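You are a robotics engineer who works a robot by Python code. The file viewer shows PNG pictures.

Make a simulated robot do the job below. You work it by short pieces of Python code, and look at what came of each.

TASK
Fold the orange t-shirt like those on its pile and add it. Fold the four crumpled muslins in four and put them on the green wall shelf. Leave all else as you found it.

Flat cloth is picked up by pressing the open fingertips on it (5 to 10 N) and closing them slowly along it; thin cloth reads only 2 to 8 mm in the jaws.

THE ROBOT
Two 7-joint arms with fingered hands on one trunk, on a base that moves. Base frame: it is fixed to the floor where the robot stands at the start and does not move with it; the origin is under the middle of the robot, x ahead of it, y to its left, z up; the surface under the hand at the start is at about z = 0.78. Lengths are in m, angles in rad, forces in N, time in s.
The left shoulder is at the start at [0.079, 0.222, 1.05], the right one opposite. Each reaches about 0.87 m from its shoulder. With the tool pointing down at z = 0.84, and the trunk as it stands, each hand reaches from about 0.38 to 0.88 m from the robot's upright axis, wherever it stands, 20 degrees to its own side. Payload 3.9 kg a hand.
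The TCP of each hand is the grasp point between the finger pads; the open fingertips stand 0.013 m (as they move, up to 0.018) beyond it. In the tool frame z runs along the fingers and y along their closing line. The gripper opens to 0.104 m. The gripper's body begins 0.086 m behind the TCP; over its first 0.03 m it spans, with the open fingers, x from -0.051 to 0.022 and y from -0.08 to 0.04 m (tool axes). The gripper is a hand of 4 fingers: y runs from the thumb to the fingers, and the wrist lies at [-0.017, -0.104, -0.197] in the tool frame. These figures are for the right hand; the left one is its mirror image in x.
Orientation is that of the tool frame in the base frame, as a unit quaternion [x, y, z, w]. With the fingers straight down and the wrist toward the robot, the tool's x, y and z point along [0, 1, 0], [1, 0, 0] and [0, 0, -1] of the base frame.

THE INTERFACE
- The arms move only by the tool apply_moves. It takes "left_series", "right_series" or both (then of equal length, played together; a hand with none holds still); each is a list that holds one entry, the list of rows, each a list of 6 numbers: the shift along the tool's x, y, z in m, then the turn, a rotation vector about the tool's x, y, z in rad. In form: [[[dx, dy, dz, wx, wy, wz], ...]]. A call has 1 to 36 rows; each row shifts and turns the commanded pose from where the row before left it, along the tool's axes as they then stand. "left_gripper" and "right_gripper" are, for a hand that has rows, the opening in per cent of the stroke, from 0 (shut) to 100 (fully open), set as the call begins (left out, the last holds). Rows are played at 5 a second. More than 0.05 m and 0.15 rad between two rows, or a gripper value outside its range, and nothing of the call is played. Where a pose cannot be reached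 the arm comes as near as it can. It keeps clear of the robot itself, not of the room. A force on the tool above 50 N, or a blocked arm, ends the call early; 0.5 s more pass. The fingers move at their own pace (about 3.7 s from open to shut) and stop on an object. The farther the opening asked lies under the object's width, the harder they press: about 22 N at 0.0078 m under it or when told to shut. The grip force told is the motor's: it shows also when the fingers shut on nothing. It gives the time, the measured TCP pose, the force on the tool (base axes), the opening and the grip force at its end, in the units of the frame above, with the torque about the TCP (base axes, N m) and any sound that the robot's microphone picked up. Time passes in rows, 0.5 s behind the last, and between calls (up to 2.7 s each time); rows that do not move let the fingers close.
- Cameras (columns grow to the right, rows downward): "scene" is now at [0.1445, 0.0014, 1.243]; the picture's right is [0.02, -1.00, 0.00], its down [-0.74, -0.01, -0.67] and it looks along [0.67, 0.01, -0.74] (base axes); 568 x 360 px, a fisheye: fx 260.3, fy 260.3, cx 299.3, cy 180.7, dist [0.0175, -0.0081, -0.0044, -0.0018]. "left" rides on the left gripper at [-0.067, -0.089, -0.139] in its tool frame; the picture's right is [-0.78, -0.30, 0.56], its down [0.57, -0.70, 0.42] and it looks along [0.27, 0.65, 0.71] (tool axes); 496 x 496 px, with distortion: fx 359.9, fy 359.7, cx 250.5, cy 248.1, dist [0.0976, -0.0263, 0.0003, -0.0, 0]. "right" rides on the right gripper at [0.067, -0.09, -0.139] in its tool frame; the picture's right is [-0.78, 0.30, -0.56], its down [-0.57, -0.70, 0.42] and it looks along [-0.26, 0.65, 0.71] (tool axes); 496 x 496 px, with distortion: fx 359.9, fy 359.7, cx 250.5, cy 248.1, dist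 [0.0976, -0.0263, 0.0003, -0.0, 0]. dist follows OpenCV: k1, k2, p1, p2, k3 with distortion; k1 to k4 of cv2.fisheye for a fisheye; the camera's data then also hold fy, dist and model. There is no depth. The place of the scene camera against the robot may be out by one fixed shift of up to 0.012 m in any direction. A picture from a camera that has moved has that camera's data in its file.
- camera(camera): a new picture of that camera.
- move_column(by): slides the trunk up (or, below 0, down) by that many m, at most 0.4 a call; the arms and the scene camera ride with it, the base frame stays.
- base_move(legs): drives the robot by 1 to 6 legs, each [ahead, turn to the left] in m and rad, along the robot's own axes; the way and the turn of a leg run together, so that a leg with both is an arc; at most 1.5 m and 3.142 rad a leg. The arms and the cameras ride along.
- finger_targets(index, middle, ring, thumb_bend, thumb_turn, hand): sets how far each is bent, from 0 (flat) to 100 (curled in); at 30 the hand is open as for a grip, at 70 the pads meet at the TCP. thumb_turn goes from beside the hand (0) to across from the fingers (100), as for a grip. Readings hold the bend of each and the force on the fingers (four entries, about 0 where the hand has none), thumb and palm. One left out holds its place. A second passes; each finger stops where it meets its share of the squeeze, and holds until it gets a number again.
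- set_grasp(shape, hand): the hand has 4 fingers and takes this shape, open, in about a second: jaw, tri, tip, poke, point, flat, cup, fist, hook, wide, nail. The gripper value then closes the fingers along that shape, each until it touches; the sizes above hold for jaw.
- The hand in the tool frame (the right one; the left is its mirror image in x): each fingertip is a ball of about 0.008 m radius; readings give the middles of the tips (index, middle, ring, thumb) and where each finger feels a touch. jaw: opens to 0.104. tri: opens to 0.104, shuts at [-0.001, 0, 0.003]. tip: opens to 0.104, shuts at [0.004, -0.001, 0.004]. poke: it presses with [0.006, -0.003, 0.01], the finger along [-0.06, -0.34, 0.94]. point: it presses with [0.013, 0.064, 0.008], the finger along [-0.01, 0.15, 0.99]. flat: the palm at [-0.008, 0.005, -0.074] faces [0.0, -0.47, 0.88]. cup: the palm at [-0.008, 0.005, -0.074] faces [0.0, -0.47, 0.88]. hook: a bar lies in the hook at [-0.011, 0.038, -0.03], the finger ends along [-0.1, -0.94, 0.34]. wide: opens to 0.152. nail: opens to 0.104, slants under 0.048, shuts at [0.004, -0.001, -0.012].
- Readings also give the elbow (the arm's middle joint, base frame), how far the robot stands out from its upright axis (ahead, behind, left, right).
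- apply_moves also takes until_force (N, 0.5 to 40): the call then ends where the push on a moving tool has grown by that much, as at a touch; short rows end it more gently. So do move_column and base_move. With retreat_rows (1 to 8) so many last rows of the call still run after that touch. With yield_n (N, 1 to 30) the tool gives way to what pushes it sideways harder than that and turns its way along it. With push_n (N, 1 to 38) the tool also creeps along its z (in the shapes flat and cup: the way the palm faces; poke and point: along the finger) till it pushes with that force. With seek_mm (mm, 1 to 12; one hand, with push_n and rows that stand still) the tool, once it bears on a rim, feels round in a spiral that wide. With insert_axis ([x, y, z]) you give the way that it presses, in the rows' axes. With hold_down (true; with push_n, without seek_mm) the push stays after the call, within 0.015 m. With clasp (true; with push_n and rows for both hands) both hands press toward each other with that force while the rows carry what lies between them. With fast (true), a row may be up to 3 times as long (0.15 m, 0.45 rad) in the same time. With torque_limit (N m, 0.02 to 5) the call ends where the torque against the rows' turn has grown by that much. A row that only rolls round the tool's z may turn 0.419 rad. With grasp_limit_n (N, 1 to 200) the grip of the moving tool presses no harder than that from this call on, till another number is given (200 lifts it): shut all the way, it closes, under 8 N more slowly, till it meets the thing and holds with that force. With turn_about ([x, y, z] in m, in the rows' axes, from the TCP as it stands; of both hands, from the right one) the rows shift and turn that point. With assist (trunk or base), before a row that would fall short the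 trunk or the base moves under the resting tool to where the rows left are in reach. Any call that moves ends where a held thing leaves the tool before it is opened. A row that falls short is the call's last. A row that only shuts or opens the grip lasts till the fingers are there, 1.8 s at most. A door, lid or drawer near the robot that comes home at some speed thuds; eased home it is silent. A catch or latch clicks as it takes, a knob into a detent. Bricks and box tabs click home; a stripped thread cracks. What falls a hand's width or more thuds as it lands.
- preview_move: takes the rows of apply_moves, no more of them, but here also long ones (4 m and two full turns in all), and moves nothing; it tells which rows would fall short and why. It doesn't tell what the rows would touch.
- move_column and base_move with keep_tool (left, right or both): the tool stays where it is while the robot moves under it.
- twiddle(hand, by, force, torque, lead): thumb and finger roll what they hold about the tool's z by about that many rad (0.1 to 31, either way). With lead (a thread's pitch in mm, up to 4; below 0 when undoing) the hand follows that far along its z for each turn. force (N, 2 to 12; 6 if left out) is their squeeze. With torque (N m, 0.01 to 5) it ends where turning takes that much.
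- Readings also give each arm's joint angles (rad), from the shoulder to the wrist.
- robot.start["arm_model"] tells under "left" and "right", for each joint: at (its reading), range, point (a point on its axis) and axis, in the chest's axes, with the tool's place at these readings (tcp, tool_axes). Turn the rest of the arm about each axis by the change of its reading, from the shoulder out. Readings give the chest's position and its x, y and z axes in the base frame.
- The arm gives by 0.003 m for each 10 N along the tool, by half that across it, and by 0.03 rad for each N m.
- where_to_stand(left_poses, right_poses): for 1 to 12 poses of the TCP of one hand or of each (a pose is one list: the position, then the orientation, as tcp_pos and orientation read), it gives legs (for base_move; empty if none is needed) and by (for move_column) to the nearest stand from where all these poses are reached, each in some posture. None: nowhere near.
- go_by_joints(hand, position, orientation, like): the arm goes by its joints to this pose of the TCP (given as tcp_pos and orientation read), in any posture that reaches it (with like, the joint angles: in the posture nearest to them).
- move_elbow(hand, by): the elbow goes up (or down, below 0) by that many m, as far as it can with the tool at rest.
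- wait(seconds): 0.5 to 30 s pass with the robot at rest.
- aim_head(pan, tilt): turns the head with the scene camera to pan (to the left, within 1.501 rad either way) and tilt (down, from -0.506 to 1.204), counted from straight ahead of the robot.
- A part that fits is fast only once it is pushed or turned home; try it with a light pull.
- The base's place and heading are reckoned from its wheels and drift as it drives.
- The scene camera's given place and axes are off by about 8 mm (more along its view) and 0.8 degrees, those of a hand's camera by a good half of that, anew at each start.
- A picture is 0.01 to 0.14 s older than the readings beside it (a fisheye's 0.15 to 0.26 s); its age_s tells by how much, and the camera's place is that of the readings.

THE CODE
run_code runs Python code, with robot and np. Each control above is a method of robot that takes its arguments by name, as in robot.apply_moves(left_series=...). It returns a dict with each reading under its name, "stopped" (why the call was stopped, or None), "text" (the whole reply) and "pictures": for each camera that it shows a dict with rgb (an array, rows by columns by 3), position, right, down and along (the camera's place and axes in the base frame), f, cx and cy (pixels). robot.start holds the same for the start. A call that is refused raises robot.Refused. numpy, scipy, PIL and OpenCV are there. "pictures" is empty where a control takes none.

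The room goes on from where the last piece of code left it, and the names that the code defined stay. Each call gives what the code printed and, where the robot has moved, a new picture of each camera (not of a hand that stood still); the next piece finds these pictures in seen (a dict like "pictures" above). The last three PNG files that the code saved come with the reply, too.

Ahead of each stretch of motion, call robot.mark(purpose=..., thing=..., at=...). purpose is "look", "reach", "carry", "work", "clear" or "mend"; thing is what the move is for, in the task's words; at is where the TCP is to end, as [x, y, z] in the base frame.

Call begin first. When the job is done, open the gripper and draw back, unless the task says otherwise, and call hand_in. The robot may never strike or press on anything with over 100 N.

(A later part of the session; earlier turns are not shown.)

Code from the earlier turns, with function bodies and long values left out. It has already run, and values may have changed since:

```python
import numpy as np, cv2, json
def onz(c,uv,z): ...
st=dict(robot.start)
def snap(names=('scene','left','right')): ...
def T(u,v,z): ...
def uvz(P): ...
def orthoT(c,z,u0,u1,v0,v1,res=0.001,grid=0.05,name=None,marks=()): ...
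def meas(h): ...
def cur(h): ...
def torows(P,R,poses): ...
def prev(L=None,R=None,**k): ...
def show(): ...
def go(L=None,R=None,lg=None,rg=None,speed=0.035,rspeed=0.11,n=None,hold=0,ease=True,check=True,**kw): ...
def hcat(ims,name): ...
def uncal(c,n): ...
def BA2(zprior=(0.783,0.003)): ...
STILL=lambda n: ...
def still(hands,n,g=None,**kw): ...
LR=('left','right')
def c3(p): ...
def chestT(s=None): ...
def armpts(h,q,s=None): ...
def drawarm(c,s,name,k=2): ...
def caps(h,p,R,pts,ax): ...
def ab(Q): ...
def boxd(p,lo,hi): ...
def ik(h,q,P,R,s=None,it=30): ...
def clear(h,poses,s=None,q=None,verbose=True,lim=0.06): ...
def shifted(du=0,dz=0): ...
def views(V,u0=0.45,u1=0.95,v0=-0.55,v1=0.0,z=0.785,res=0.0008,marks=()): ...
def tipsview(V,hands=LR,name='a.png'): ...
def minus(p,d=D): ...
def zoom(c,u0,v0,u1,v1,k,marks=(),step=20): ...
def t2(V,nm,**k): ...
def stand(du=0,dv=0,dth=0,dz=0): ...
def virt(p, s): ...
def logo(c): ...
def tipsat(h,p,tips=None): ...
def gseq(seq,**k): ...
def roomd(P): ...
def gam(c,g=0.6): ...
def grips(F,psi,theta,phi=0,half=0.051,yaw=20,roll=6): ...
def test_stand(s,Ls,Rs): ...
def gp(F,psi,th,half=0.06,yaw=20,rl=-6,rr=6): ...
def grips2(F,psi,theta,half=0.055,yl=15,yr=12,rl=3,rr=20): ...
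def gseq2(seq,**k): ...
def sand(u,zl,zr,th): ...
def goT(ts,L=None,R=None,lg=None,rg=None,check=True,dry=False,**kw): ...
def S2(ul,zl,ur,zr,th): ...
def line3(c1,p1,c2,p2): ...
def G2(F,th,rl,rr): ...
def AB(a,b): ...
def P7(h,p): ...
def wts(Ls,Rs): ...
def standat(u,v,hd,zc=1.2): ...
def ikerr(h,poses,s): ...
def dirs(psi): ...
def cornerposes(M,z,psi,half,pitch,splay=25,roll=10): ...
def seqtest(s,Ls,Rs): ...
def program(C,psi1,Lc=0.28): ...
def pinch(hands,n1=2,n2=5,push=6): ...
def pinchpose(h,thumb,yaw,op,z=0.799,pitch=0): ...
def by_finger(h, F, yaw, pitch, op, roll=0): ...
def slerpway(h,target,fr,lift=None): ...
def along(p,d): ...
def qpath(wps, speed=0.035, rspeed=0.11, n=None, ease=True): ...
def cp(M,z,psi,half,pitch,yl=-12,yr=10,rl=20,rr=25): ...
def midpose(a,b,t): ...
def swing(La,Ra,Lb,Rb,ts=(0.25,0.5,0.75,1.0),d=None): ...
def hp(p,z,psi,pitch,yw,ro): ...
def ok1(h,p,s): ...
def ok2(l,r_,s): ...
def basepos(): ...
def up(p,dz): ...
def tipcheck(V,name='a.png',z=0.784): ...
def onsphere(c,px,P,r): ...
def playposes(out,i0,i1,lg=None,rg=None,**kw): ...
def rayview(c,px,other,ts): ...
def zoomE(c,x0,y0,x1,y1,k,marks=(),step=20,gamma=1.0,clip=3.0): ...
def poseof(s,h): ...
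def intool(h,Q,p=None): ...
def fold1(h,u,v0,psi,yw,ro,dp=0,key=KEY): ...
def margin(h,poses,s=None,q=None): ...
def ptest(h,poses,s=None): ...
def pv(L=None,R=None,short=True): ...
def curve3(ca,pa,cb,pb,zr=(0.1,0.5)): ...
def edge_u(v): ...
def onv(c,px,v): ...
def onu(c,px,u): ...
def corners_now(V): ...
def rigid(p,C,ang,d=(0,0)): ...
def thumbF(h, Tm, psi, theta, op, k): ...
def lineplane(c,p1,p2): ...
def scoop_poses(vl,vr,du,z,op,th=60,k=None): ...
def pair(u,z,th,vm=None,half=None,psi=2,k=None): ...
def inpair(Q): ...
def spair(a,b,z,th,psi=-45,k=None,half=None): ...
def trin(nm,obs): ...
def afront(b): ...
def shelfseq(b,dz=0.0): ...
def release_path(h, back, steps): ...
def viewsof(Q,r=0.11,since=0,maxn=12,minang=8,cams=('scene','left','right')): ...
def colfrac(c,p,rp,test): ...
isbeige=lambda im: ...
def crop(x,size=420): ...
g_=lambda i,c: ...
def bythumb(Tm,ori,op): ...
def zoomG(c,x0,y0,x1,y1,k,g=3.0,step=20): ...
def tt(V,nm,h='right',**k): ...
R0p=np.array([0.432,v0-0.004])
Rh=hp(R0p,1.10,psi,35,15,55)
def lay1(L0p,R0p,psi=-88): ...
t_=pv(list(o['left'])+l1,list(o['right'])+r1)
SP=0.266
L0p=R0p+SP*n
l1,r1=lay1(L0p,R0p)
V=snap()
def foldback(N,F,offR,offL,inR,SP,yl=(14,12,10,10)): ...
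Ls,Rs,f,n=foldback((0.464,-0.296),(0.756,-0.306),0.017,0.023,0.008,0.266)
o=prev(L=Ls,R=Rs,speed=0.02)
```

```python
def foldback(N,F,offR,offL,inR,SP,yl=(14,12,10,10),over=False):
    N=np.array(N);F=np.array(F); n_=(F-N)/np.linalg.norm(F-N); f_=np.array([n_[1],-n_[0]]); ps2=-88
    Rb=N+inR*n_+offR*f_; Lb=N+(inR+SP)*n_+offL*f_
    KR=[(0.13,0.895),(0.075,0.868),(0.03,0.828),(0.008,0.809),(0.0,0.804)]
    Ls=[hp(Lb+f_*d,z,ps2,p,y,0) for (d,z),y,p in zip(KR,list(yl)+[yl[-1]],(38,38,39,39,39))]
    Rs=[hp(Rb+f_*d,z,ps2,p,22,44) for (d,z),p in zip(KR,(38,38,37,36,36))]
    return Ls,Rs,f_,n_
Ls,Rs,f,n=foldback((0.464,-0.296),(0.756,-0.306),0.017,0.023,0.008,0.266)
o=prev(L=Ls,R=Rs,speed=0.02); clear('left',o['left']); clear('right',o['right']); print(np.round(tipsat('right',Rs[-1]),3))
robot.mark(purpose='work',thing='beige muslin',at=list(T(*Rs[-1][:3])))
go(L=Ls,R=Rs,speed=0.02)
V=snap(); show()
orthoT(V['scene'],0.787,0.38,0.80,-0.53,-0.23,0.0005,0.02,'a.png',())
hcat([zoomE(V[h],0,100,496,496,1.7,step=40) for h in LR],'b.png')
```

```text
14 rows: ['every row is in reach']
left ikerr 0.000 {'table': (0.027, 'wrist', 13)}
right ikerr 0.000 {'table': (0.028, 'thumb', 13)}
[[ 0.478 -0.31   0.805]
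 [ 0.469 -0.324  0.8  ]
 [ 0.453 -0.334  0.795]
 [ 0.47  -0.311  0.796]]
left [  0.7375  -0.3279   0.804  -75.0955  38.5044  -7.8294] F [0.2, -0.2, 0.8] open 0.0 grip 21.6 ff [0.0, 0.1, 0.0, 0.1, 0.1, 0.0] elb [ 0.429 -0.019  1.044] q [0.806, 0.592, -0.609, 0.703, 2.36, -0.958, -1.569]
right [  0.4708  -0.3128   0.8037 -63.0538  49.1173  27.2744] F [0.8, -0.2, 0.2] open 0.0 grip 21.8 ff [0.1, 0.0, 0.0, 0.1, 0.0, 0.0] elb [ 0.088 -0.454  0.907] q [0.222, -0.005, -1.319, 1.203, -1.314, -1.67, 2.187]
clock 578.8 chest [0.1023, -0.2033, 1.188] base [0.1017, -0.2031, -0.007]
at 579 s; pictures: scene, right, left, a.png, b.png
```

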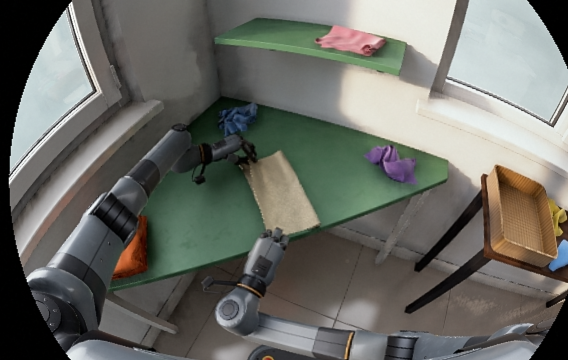

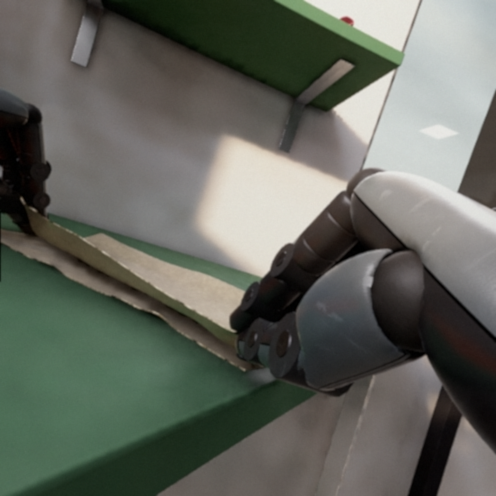

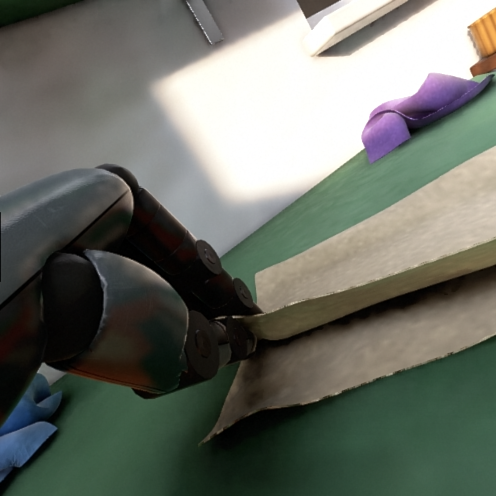

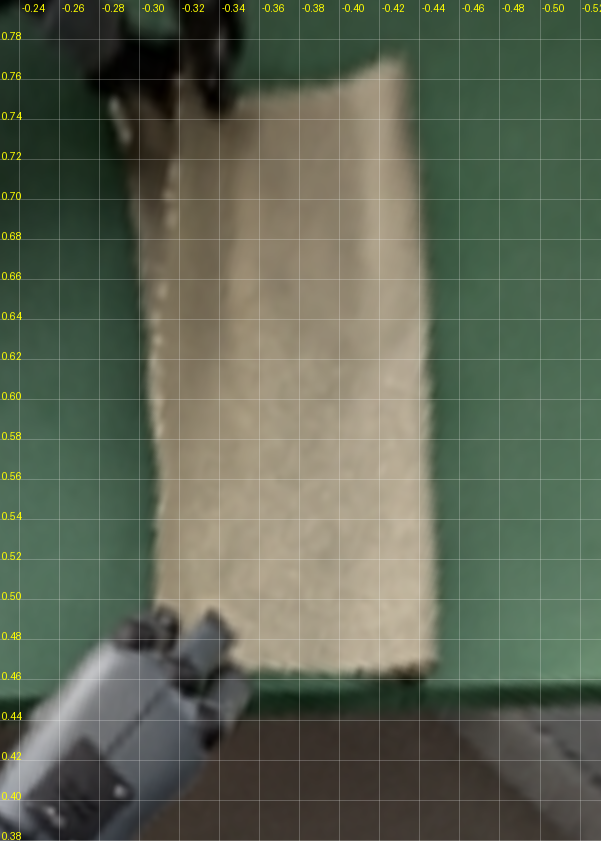

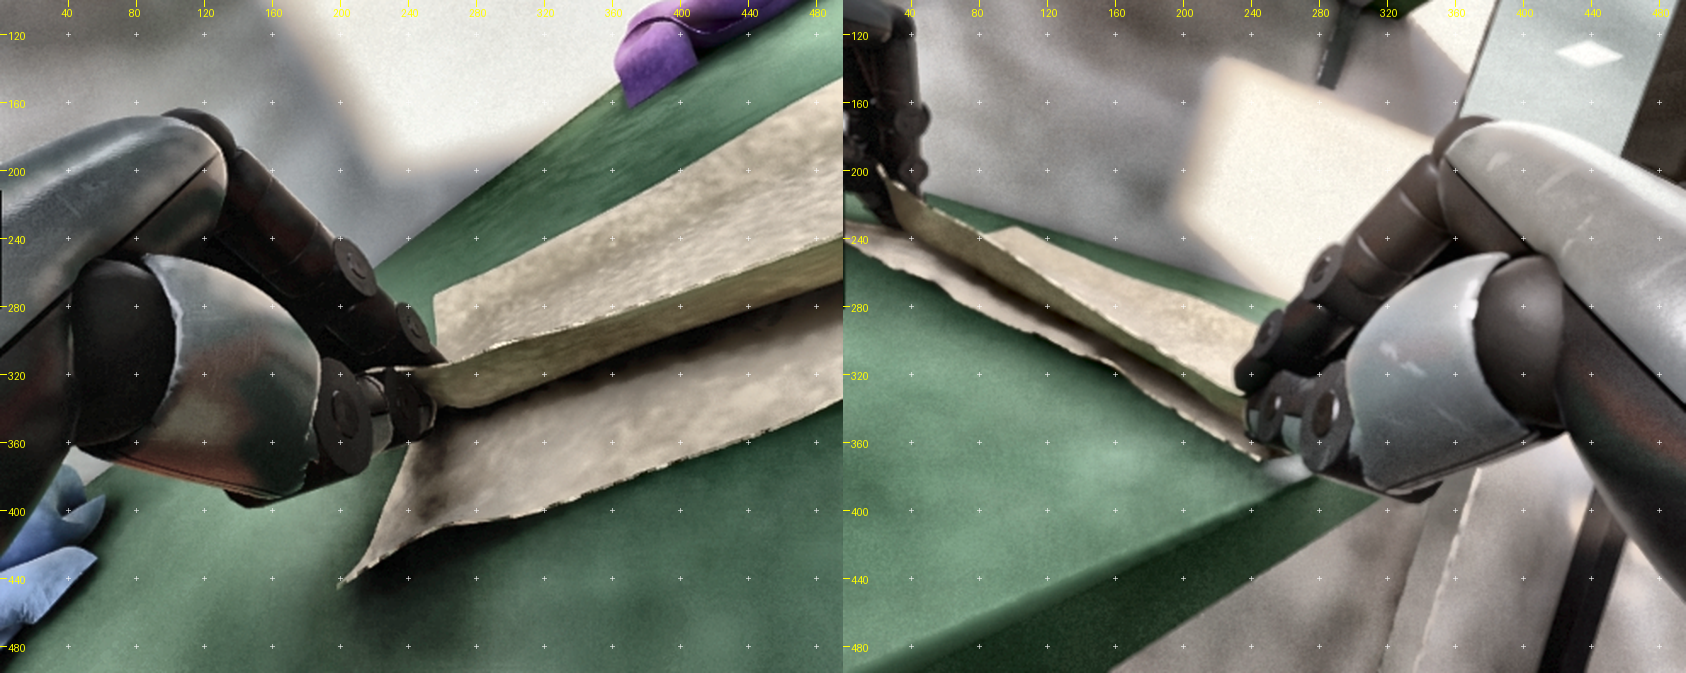

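```python
print('bottom L',np.round(uvz(onz(V['left'],[(198,445),(260,410),(380,377),(494,336)],0.784)),3))
print('bottom R',np.round(uvz(onz(V['right'],[(5,243),(60,268),(100,291),(160,314),(200,345),(245,371)],0.784)),3))
pr=[(20,200),(50,218),(100,250),(160,289),(200,315),(235,333)]
for q,e in curve3(V['left'],[(262,314),(320,300),(400,270),(490,240)],V['right'],pr,zr=(0.1,0.25)): print('top',np.round(q,3),round(e,1))
for px in[(262,314),(320,300),(400,270),(490,240)]: print(np.round(uvz(onz(V['left'],[px],0.808)),3))
```

```text
bottom L [[ 0.753 -0.287  0.784]
 [ 0.726 -0.296  0.784]
 [ 0.677 -0.295  0.784]
 [ 0.641 -0.299  0.784]]
bottom R [[ 0.68  -0.291  0.784]
 [ 0.624 -0.302  0.784]
 [ 0.577 -0.302  0.784]
 [ 0.539 -0.318  0.784]
 [ 0.495 -0.307  0.784]
 [ 0.466 -0.308  0.784]]
top [ 0.713 -0.316  0.812] 0.0
top [ 0.682 -0.3    0.815] 0.0
top [ 0.656 -0.31   0.81 ] 0.0
top [ 0.629 -0.317  0.805] 0.0
[[ 0.718 -0.325  0.808]]
[[ 0.687 -0.316  0.808]]
[[ 0.656 -0.314  0.808]]
[[ 0.629 -0.311  0.808]]
at 579 s; pictures: none, as the robot has not moved
```

```python
L1=np.array(cur('left')); L1[1]+=0.019; L1[2]+=0.002
go(L=[L1],n=3)
V=snap(); show()
hcat([zoomE(V[h],0,100,496,496,1.7,step=40) for h in LR],'b.png')
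orthoT(V['scene'],0.787,0.38,0.80,-0.53,-0.23,0.0005,0.02,'a.png',())
```

```text
left [  0.7379  -0.3088   0.8061 -75.0763  38.3669  -7.9144] F [0.6, 0.0, 0.4] open 0.0 grip 22.3 ff [0.0, 0.0, 0.0, 0.0, 0.1, 0.0] elb [ 0.426 -0.006  1.043] q [0.778, 0.63, -0.595, 0.737, 2.363, -0.976, -1.564]
right [  0.4709  -0.3131   0.8036 -63.0264  49.1317  27.0733] F [1.0, -0.3, -0.1] open 0.0 grip 22.0 ff [0.0, 0.1, 0.0, 0.1, 0.0, 0.0] elb [ 0.088 -0.454  0.907] q [0.222, -0.003, -1.319, 1.204, -1.312, -1.669, 2.187]
clock 579.9 chest [0.1024, -0.2034, 1.1879] base [0.1017, -0.2031, -0.007]
at 580 s; pictures: scene, left, b.png, a.png
```

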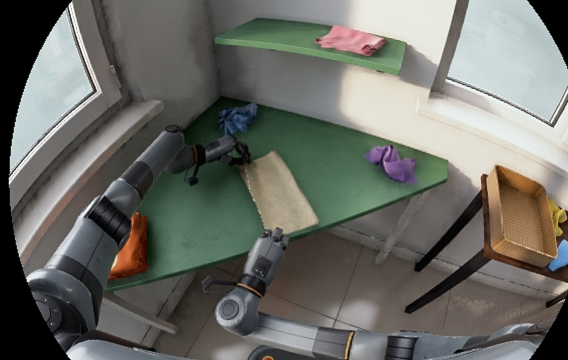

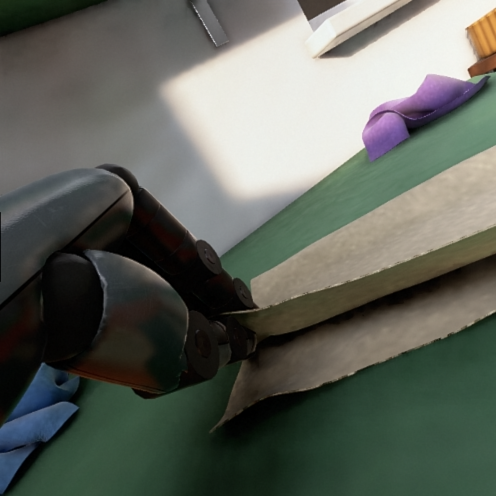

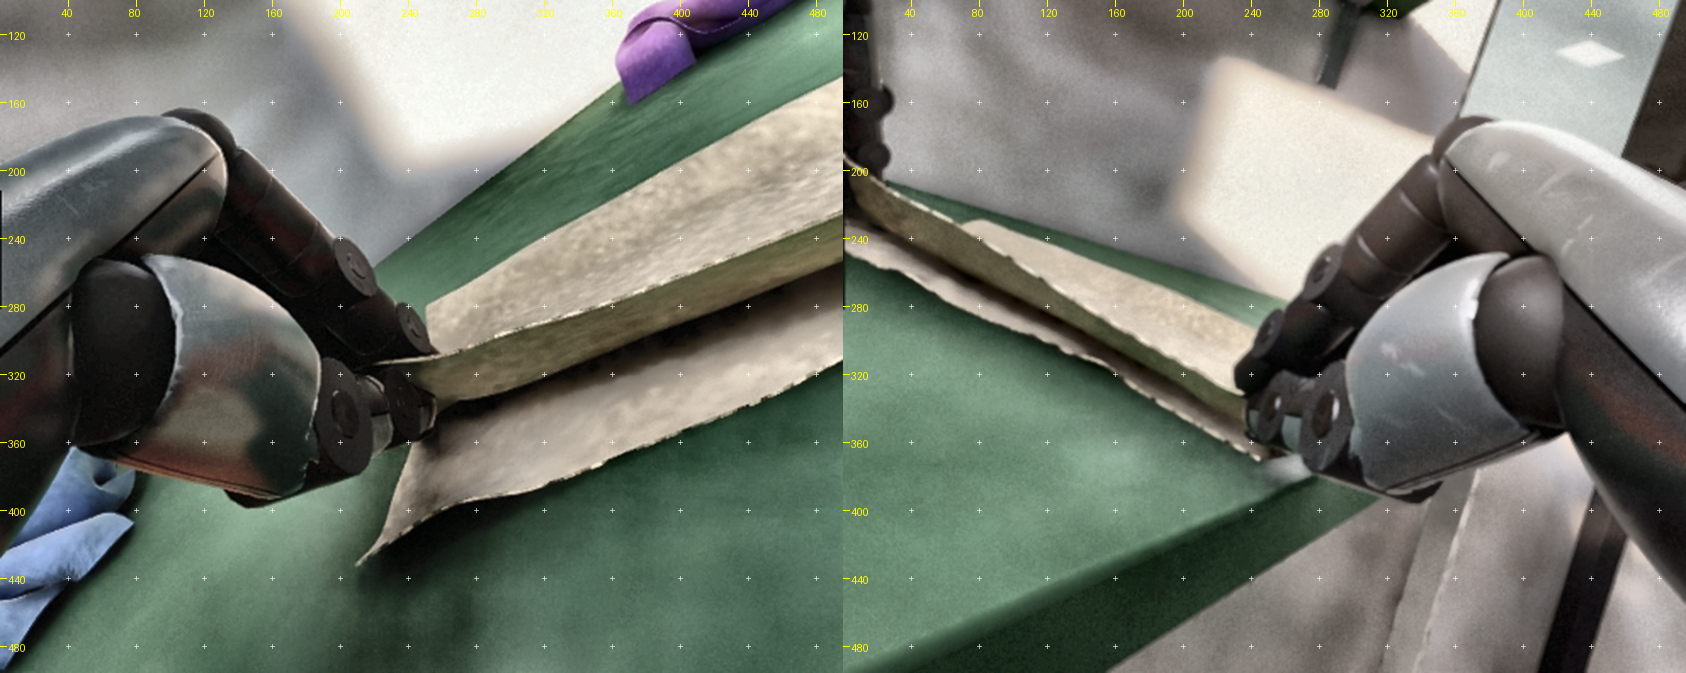

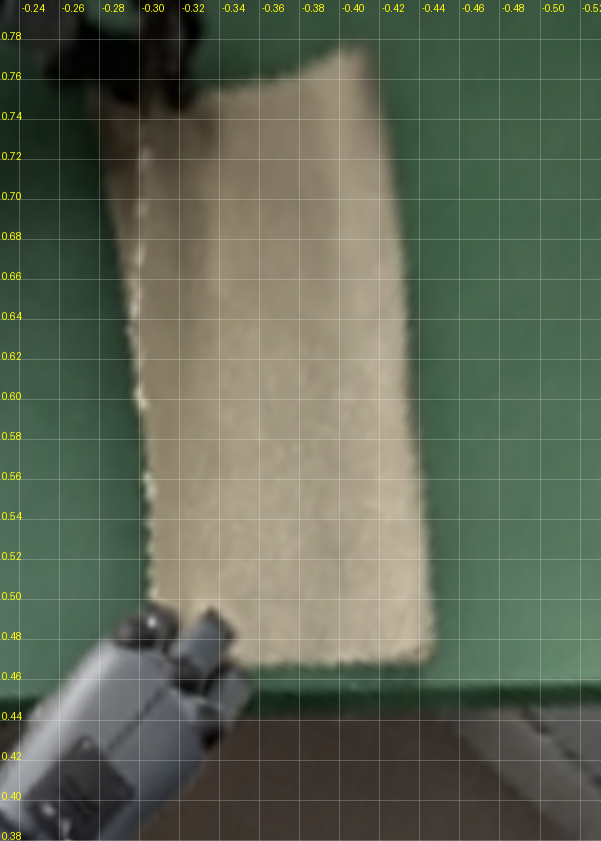

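```python
RS=[(0.003,0.001,0.009),(0.016,0.003,0.026),(0.04,0.012,0.042)]; ts=[0.4,1.0,1.6]
Ls=release_path('left',(-0.15,0.99),RS); Rs=release_path('right',(-0.55,0.83),RS)
GK=dict(half=0.047,yl=15,yr=10,rl=17,rr=17)
vl,vr=-0.333,-0.427
l0,r0=scoop_poses(vl,vr,-0.05,0.742,0.057)
Ls+=[[0.64,-0.26,0.87,-62,42,-4],[0.47,-0.30,0.875,-42,52,4],[0.405,-0.335,0.82,-31,59,9],l0]
Rs+=[[0.43,-0.30,0.84,-50,52,22],[0.405,-0.39,0.84,-10,58,10],[0.40,-0.42,0.81,17,61,0],r0]
ts+=[2.4,3.4,4.0,4.6]
o=goT(ts,L=Ls,R=Rs,dry=True); clear('left',o['left']); clear('right',o['right'])
for h in LR:
    rw=np.array(torows(*meas(h),o[h])); print(h,np.linalg.norm(rw[:,:3],axis=1).max(),np.linalg.norm(rw[:,3:],axis=1).max())
```

```text
['every row is in reach']
left ikerr 0.000 {'table': (0.03, 'wrist', 0)}
right ikerr 0.000 {'table': (0.03, 'thumb', 0)}
left 0.03857562449519885 0.1124694640849203
right 0.02345528738051576 0.1276170908412149
at 580 s; pictures: scene
```

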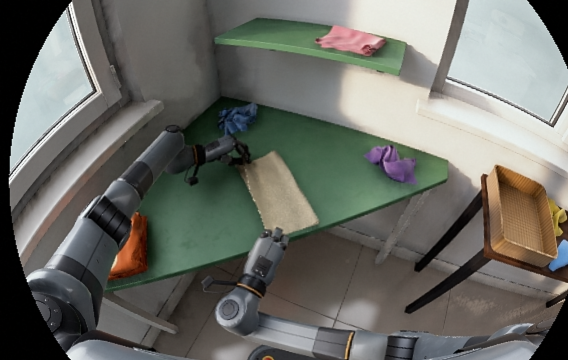

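```python
robot.mark(purpose='reach',thing='beige muslin',at=list(T(0.49,-0.38,0.77)))
goT(ts,L=Ls,R=Rs,lg=55,rg=55)
V=snap(); show()
orthoT(V['scene'],0.787,0.38,0.80,-0.53,-0.23,0.0005,0.02,'a.png',())
hcat([zoomE(V[h],0,100,496,496,1.7,step=40) for h in LR],'b.png')
print(np.round(tipsat('left',cur('left')),3),np.round(tipsat('right',cur('right')),3))
```

```text
left [  0.4197  -0.3409   0.7746 -29.3409  60.9979  10.1349] F [0.9, 0.1, 0.8] open 0.0572 grip 0.1 ff [0.1, 0.1, 0.0, 0.0, 0.0, 0.0] elb [0.127 0.063 0.919] q [-0.297, 0.393, -1.012, 1.904, 1.26, 1.016, -1.379]
right [ 0.424  -0.4201  0.7754 22.2413 61.5681 -0.6484] F [0.3, -0.4, 0.2] open 0.0586 grip 0.1 ff [0.0, 0.0, 0.0, 0.0, 0.0, 0.1] elb [ 0.084 -0.698  1.033] q [0.611, 0.915, -1.665, 1.522, -1.862, -1.073, 2.852]
clock 585.0 chest [0.1026, -0.2035, 1.1875] base [0.1017, -0.2031, -0.007]
[[ 0.435 -0.361  0.804]
 [ 0.442 -0.34   0.805]
 [ 0.448 -0.319  0.809]
 [ 0.406 -0.332  0.74 ]] [[ 0.44  -0.404  0.805]
 [ 0.447 -0.422  0.805]
 [ 0.453 -0.444  0.808]
 [ 0.409 -0.426  0.74 ]]
at 585 s; pictures: scene, right, left, a.png, b.png
```

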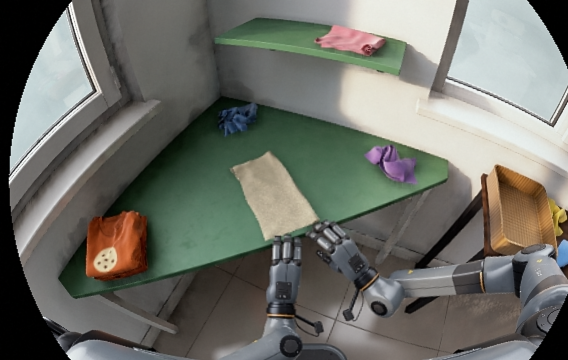

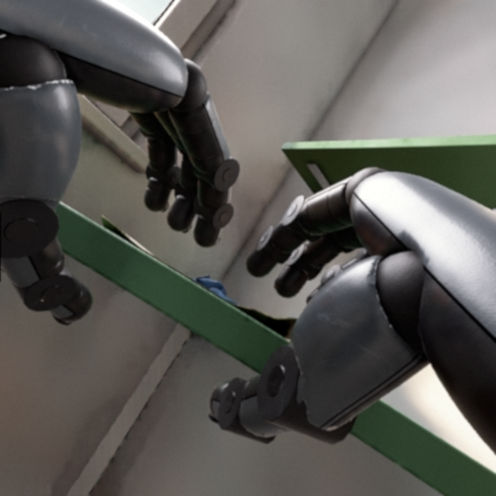

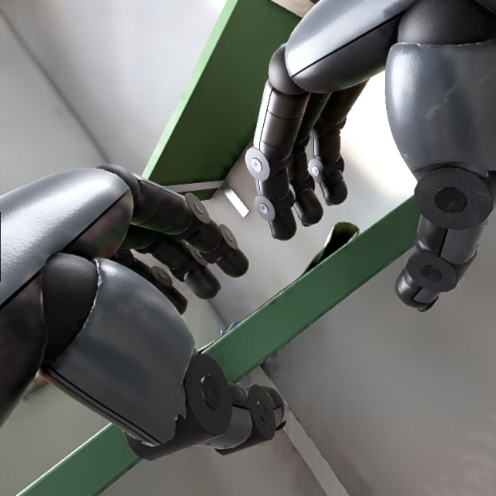

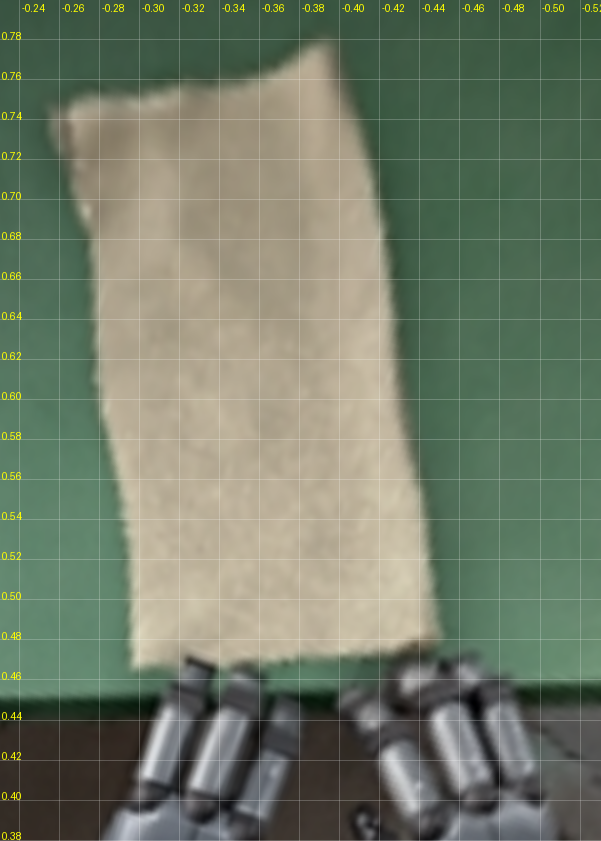

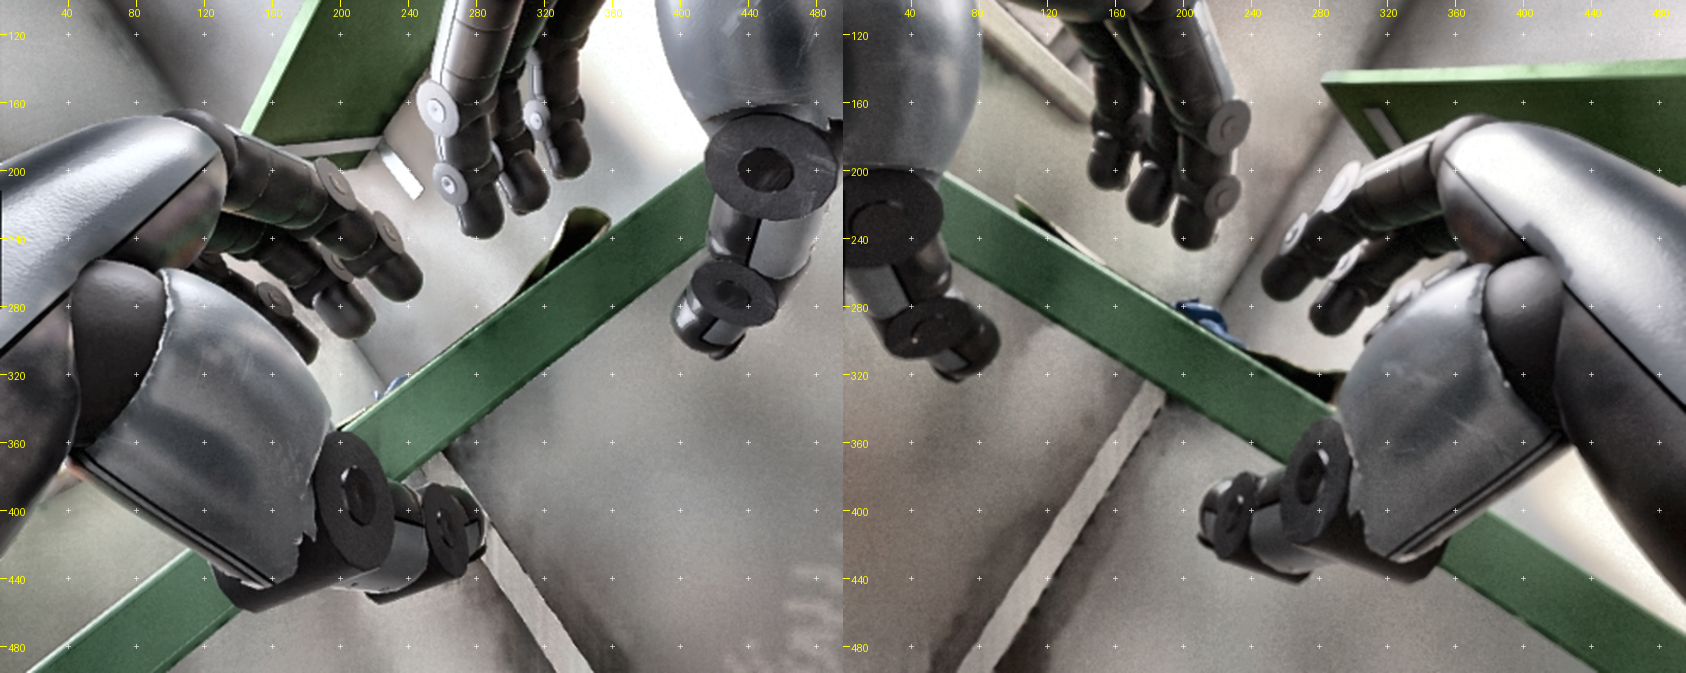

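```python
def idxF(h,Ti,op,th=60,psi=2,k=None):
    g=np.array(grips2((0,0,0),psi,th,**(k or GK))[h],float); g[:3]=Ti; sg=1 if h=='right' else -1
    return np.array(along(g,[-sg*0.0095,-(op/2+0.0085),-0.0035]))
def tipsop(h,op):
    sg=1 if h=='right' else -1; y=op/2+0.0085
    return [[sg*0.0095,y,0.0035],[-sg*0.011,y,0.004],[-sg*0.033,y+0.001,0.0005],[0,-y,0.002]]
op=0.072
Ls=[idxF('left',(u_,-0.352,z_),op) for u_,z_ in((0.47,0.808),(0.508,0.803),(0.511,0.794))]
Rs=[idxF('right',(u_,-0.395,z_),op) for u_,z_ in((0.475,0.810),(0.513,0.805),(0.516,0.795))]
for h,ps in(('left',Ls),('right',Rs)): print(np.round(tipsat(h,ps[1],tipsop(h,op)),3))
ts=[0.6,1.2,1.6]
o=goT(ts,L=Ls,R=Rs,dry=True); clear('left',o['left']); clear('right',o['right'])
```

```text
[[ 0.508 -0.352  0.803]
 [ 0.515 -0.333  0.804]
 [ 0.52  -0.312  0.809]
 [ 0.472 -0.322  0.727]]
[[ 0.513 -0.395  0.805]
 [ 0.521 -0.414  0.805]
 [ 0.527 -0.435  0.808]
 [ 0.476 -0.42   0.728]]
['every row is in reach']
left ikerr 0.000 {'table': (0.012, 'thumb', 6)}
right ikerr 0.000 {'table': (0.007, 'thumb', 6)}
at 585 s; pictures: scene
```

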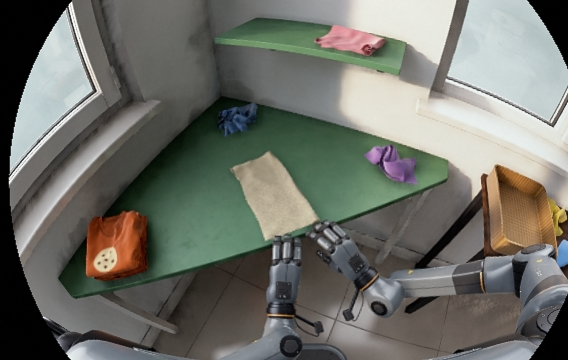

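```python
goT([0.6,1.2,1.4],L=Ls,R=Rs,lg=70,rg=70); show()
go(L=[up(cur('left'),-0.009)],R=[up(cur('right'),-0.009)],n=4,ease=False,until_force=1.5,check=False)
show(); print(np.round(tipsat('left',cur('left')),3),np.round(tipsat('right',cur('right')),3))
```

```text
left [  0.4923  -0.3306   0.758  -27.8456  61.1624   9.1712] F [0.7, 0.2, 0.9] open 0.0705 grip 0.1 ff [0.0, 0.0, 0.0, 0.0, 0.0, 0.0] elb [0.166 0.054 0.914] q [-0.178, 0.394, -0.902, 1.794, 1.346, 0.949, -1.293]
right [ 0.4961 -0.4128  0.7582 22.0999 61.4547 -0.6174] F [0.2, -0.1, 0.8] open 0.0735 grip 0.0 ff [0.0, 0.0, 0.1, 0.1, 0.0, 0.0] elb [ 0.128 -0.667  1.015] q [0.679, 0.73, -1.628, 1.271, -1.855, -1.016, 2.96]
clock 586.8 chest [0.1023, -0.2035, 1.1885] base [0.1017, -0.2031, -0.007]
STOPPED: stopped in row 4 (right hand): the force on the tool changed by as much as was asked; the commanded pose now lies on the row's line, as far along as the tool got
left [  0.4915  -0.3313   0.7512 -27.9128  61.0855   9.2985] F [0.6, 0.1, 0.9] open 0.0707 grip 0.0 ff [0.1, 0.0, 0.0, 0.0, 0.1, 0.0] elb [0.166 0.051 0.913] q [-0.171, 0.386, -0.908, 1.763, 1.333, 0.96, -1.272]
right [ 0.4963 -0.4133  0.7516 22.1649 61.5842 -0.7248] F [0.1, -0.5, 1.7] open 0.0737 grip 0.0 ff [0.1, 0.1, 0.1, 0.1, 0.0, 0.0] elb [ 0.13  -0.663  1.011] q [0.674, 0.712, -1.63, 1.239, -1.862, -1.025, 2.971]
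clock 588.3 chest [0.102, -0.2036, 1.1885] base [0.1017, -0.2031, -0.007]
[[ 0.51  -0.354  0.787]
 [ 0.518 -0.332  0.788]
 [ 0.522 -0.311  0.791]
 [ 0.475 -0.321  0.71 ]] [[ 0.514 -0.393  0.788]
 [ 0.523 -0.414  0.788]
 [ 0.528 -0.436  0.791]
 [ 0.478 -0.42   0.711]]
at 588 s; pictures: scene, right, left
```

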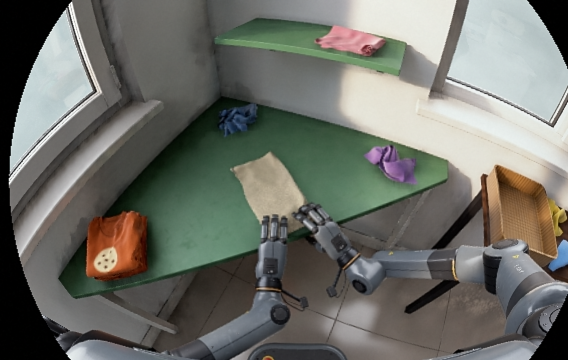

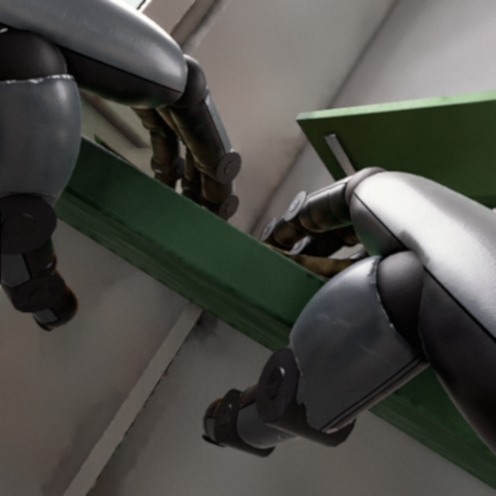

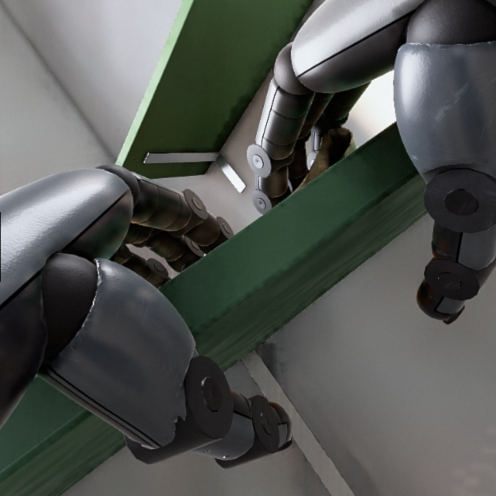

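```python
def sh(p,du=0,dv=0,dz=0): q=np.array(p,float); q[:3]+=[du,dv,dz]; return q
l_,r_=cur('left'),cur('right')
robot.mark(purpose='work',thing='beige muslin',at=list(T(*sh(r_,-0.046)[:3])))
goT([0.4,1.0,1.6],L=[sh(l_,0,0,-0.0035),sh(l_,-0.022,0,-0.0035),sh(l_,-0.043,0,-0.0035)],R=[sh(r_,0,0,-0.001),sh(r_,-0.023,0,-0.001),sh(r_,-0.046,0,-0.001)])
V=snap(); show()
orthoT(V['scene'],0.787,0.38,0.80,-0.53,-0.23,0.0005,0.02,'a.png',())
hcat([zoomE(V[h],0,100,496,496,1.7,step=40) for h in LR],'b.png')
```

```text
left [  0.4494  -0.3315   0.7499 -27.7515  61.3496   9.1352] F [1.7, 0.7, 5.0] open 0.0714 grip 0.1 ff [0.0, 0.0, 0.0, 0.0, 0.0, 0.0] elb [0.144 0.055 0.916] q [-0.239, 0.379, -0.97, 1.787, 1.262, 1.019, -1.276]
right [ 0.4499 -0.4134  0.7514 22.2128 61.4938 -0.8067] F [0.5, 0.1, 2.4] open 0.0747 grip 0.1 ff [0.0, 0.1, 0.1, 0.1, 0.0, 0.0] elb [ 0.103 -0.678  1.014] q [0.614, 0.796, -1.651, 1.36, -1.874, -1.068, 2.906]
clock 590.4 chest [0.1019, -0.2035, 1.1885] base [0.1017, -0.2031, -0.007]
at 591 s; pictures: scene, right, left, a.png, b.png
```

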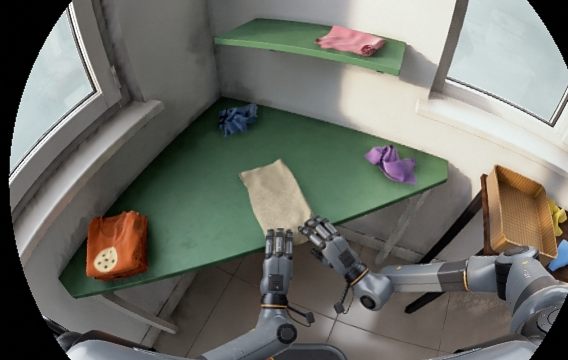

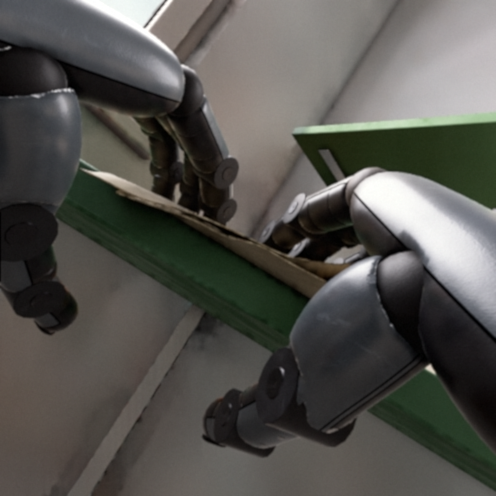

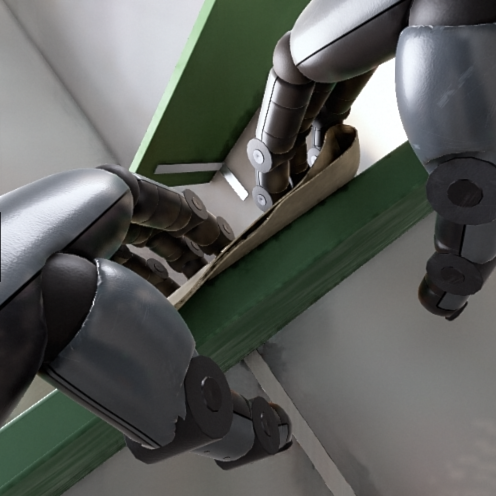

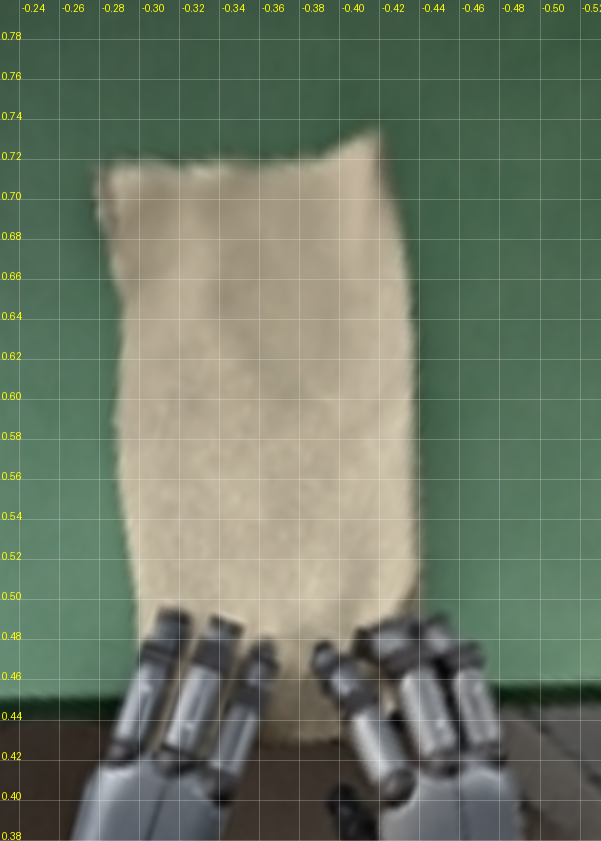

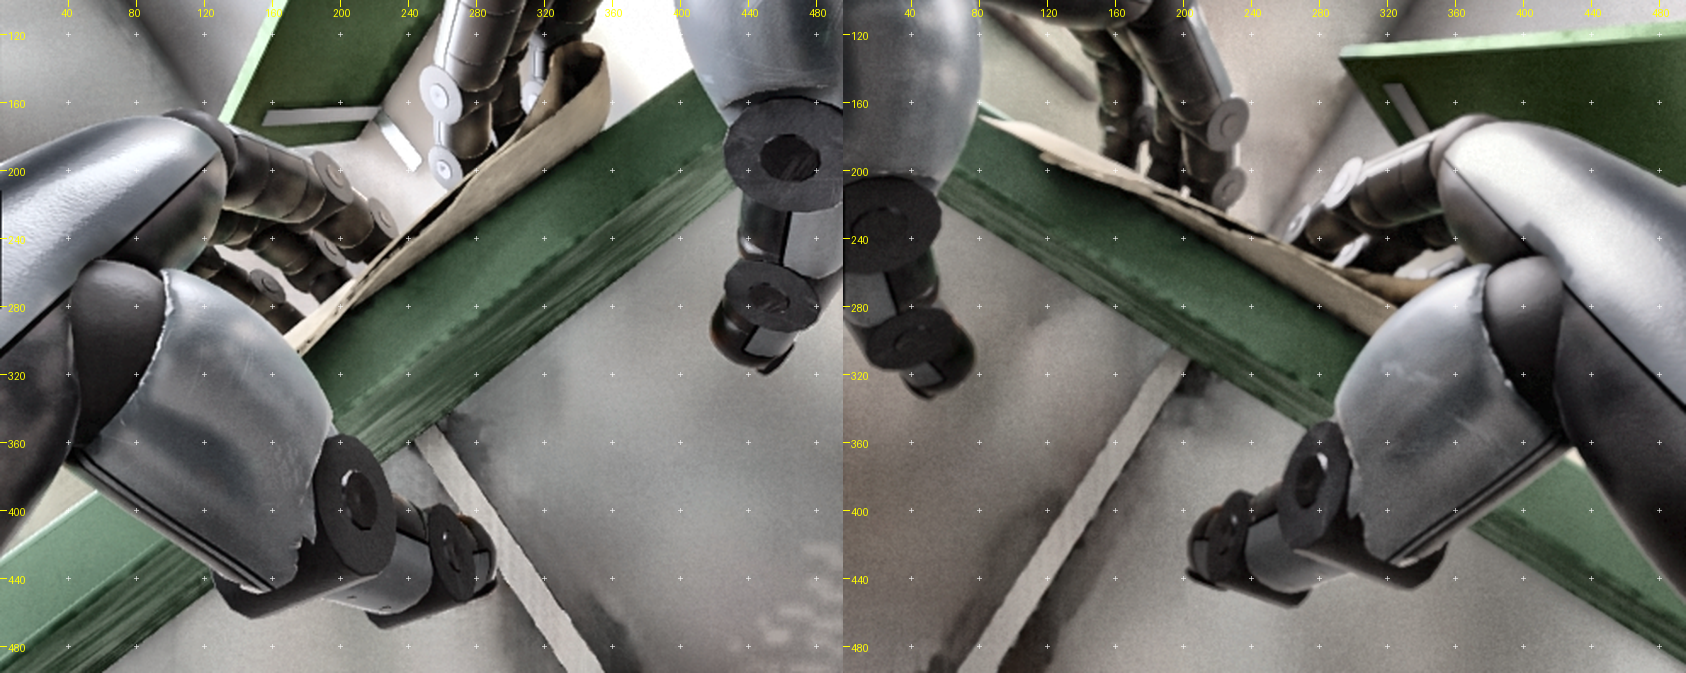

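```python
vl,vr=-0.323,-0.419
def close_from_below(vl,vr,op0=0.072):
    st_=[(-0.022,0.727,op0-0.011),(-0.013,0.746,op0-0.028),(-0.013,0.763,op0-0.045),(-0.013,0.778,max(op0-0.062,0)),(-0.012,0.783,0.0),(-0.012,0.783,0.0)]
    S=[scoop_poses(vl,vr,du,z,op) for du,z,op in st_]
    return goT([0.4,1.0,1.6,2.2,2.6,3.0],L=[s[0] for s in S],R=[s[1] for s in S],lg=0,rg=0)
robot.mark(purpose='reach',thing='beige muslin',at=list(T(0.448,-0.371,0.793)))
close_from_below(vl,vr)
V=snap(); show()
hcat([zoomE(V['left'],160,140,496,460,2.7,step=20),zoomE(V['right'],0,120,336,440,2.7,step=20)],'b.png')
```

```text
left [  0.4447  -0.3243   0.7903 -29.5564  60.6048  10.5888] F [0.8, 0.1, 0.7] open 0.015 grip 0.0 ff [0.1, 0.0, 0.0, 0.0, 0.1, 0.0] elb [0.131 0.077 0.926] q [-0.307, 0.44, -0.939, 1.983, 1.321, 0.946, -1.403]
right [ 0.4503 -0.4173  0.7927 22.0339 61.7285 -0.5939] F [0.8, 0.6, 5.1] open 0.0 grip 22.1 ff [0.0, 0.1, 0.1, 0.1, 0.1, 0.0] elb [ 0.095 -0.698  1.038] q [0.644, 0.902, -1.63, 1.525, -1.836, -1.019, 2.855]
clock 594.0 chest [0.1017, -0.2034, 1.1893] base [0.1017, -0.2031, -0.007]
at 594 s; pictures: scene, right, left, b.png
```

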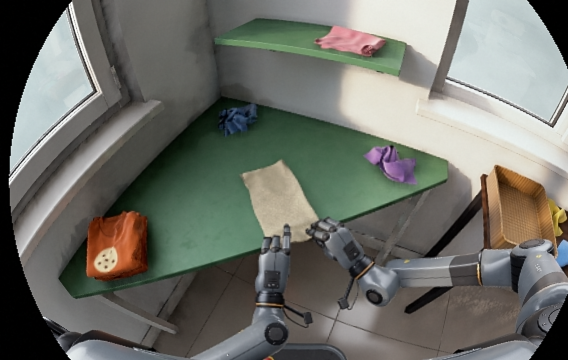

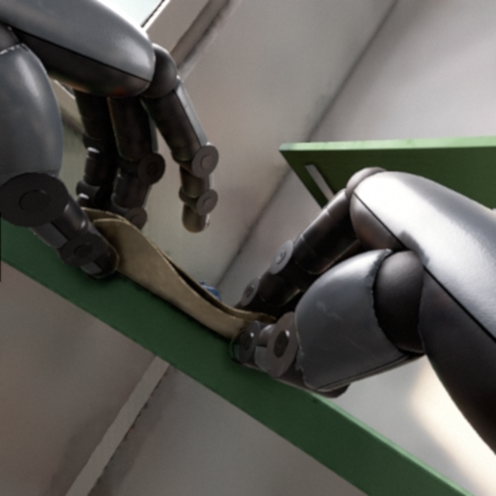

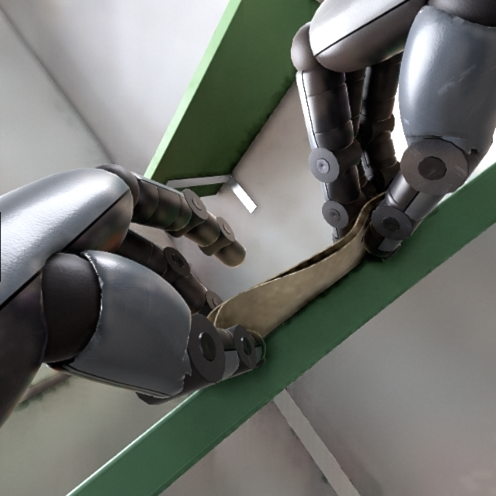

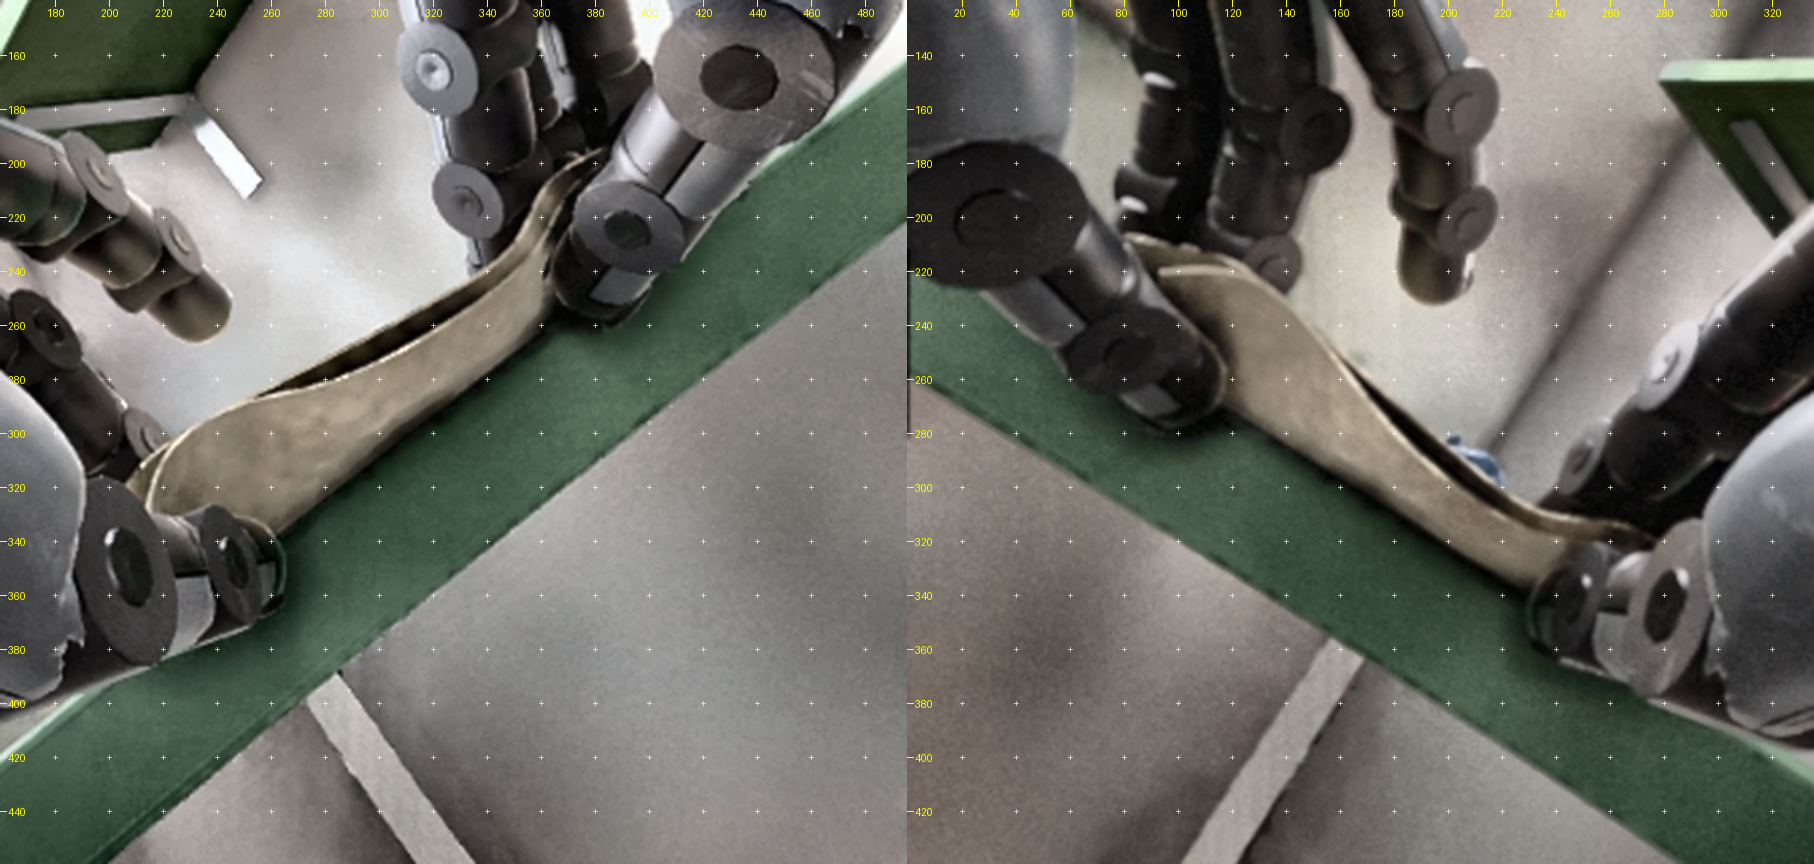

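```python
go(L=[sh(cur('left'),0,0,0.002)],R=[sh(cur('right'),0,0,0.002)],n=2,hold=3,lg=0)
show(); print(st['left_finger bends'] if 'left_finger bends' in st else [k for k in st if k.startswith('left_')]); print(st['left_fingertips'])
```

```text
left [  0.4445  -0.3248   0.7918 -29.5564  60.6048  10.5888] F [1.0, -0.7, 0.4] open 0.0013 grip 22.0 ff [0.0, 0.0, 0.0, 0.0, 0.1, 0.1] elb [0.131 0.077 0.926] q [-0.309, 0.44, -0.937, 1.988, 1.323, 0.944, -1.41]
right [ 0.4499 -0.4173  0.794  22.0339 61.7285 -0.5939] F [0.6, 0.9, 3.6] open 0.0 grip 22.0 ff [0.0, 0.0, 0.0, 0.0, 0.0, 0.1] elb [ 0.094 -0.699  1.039] q [0.644, 0.906, -1.63, 1.532, -1.834, -1.018, 2.854]
clock 595.6 chest [0.1018, -0.2034, 1.1893] base [0.1017, -0.2031, -0.007]
['left_tcp_pos', 'left_orientation', 'left_ft_force', 'left_torque', 'left_opening', 'left_gripper_force', 'left_shape', 'left_bend', 'left_finger forces', 'left_fingertips', 'left_joint angles', 'left_elbow', 'left_mean force', 'left_touch']
[[-0.0089, 0.028, 0.0029], [0.0108, 0.0016, 0.005], [0.0301, 0.0112, 0.0001], [-0.0045, 0.0132, -0.0028]]
at 596 s; pictures: scene, left
```

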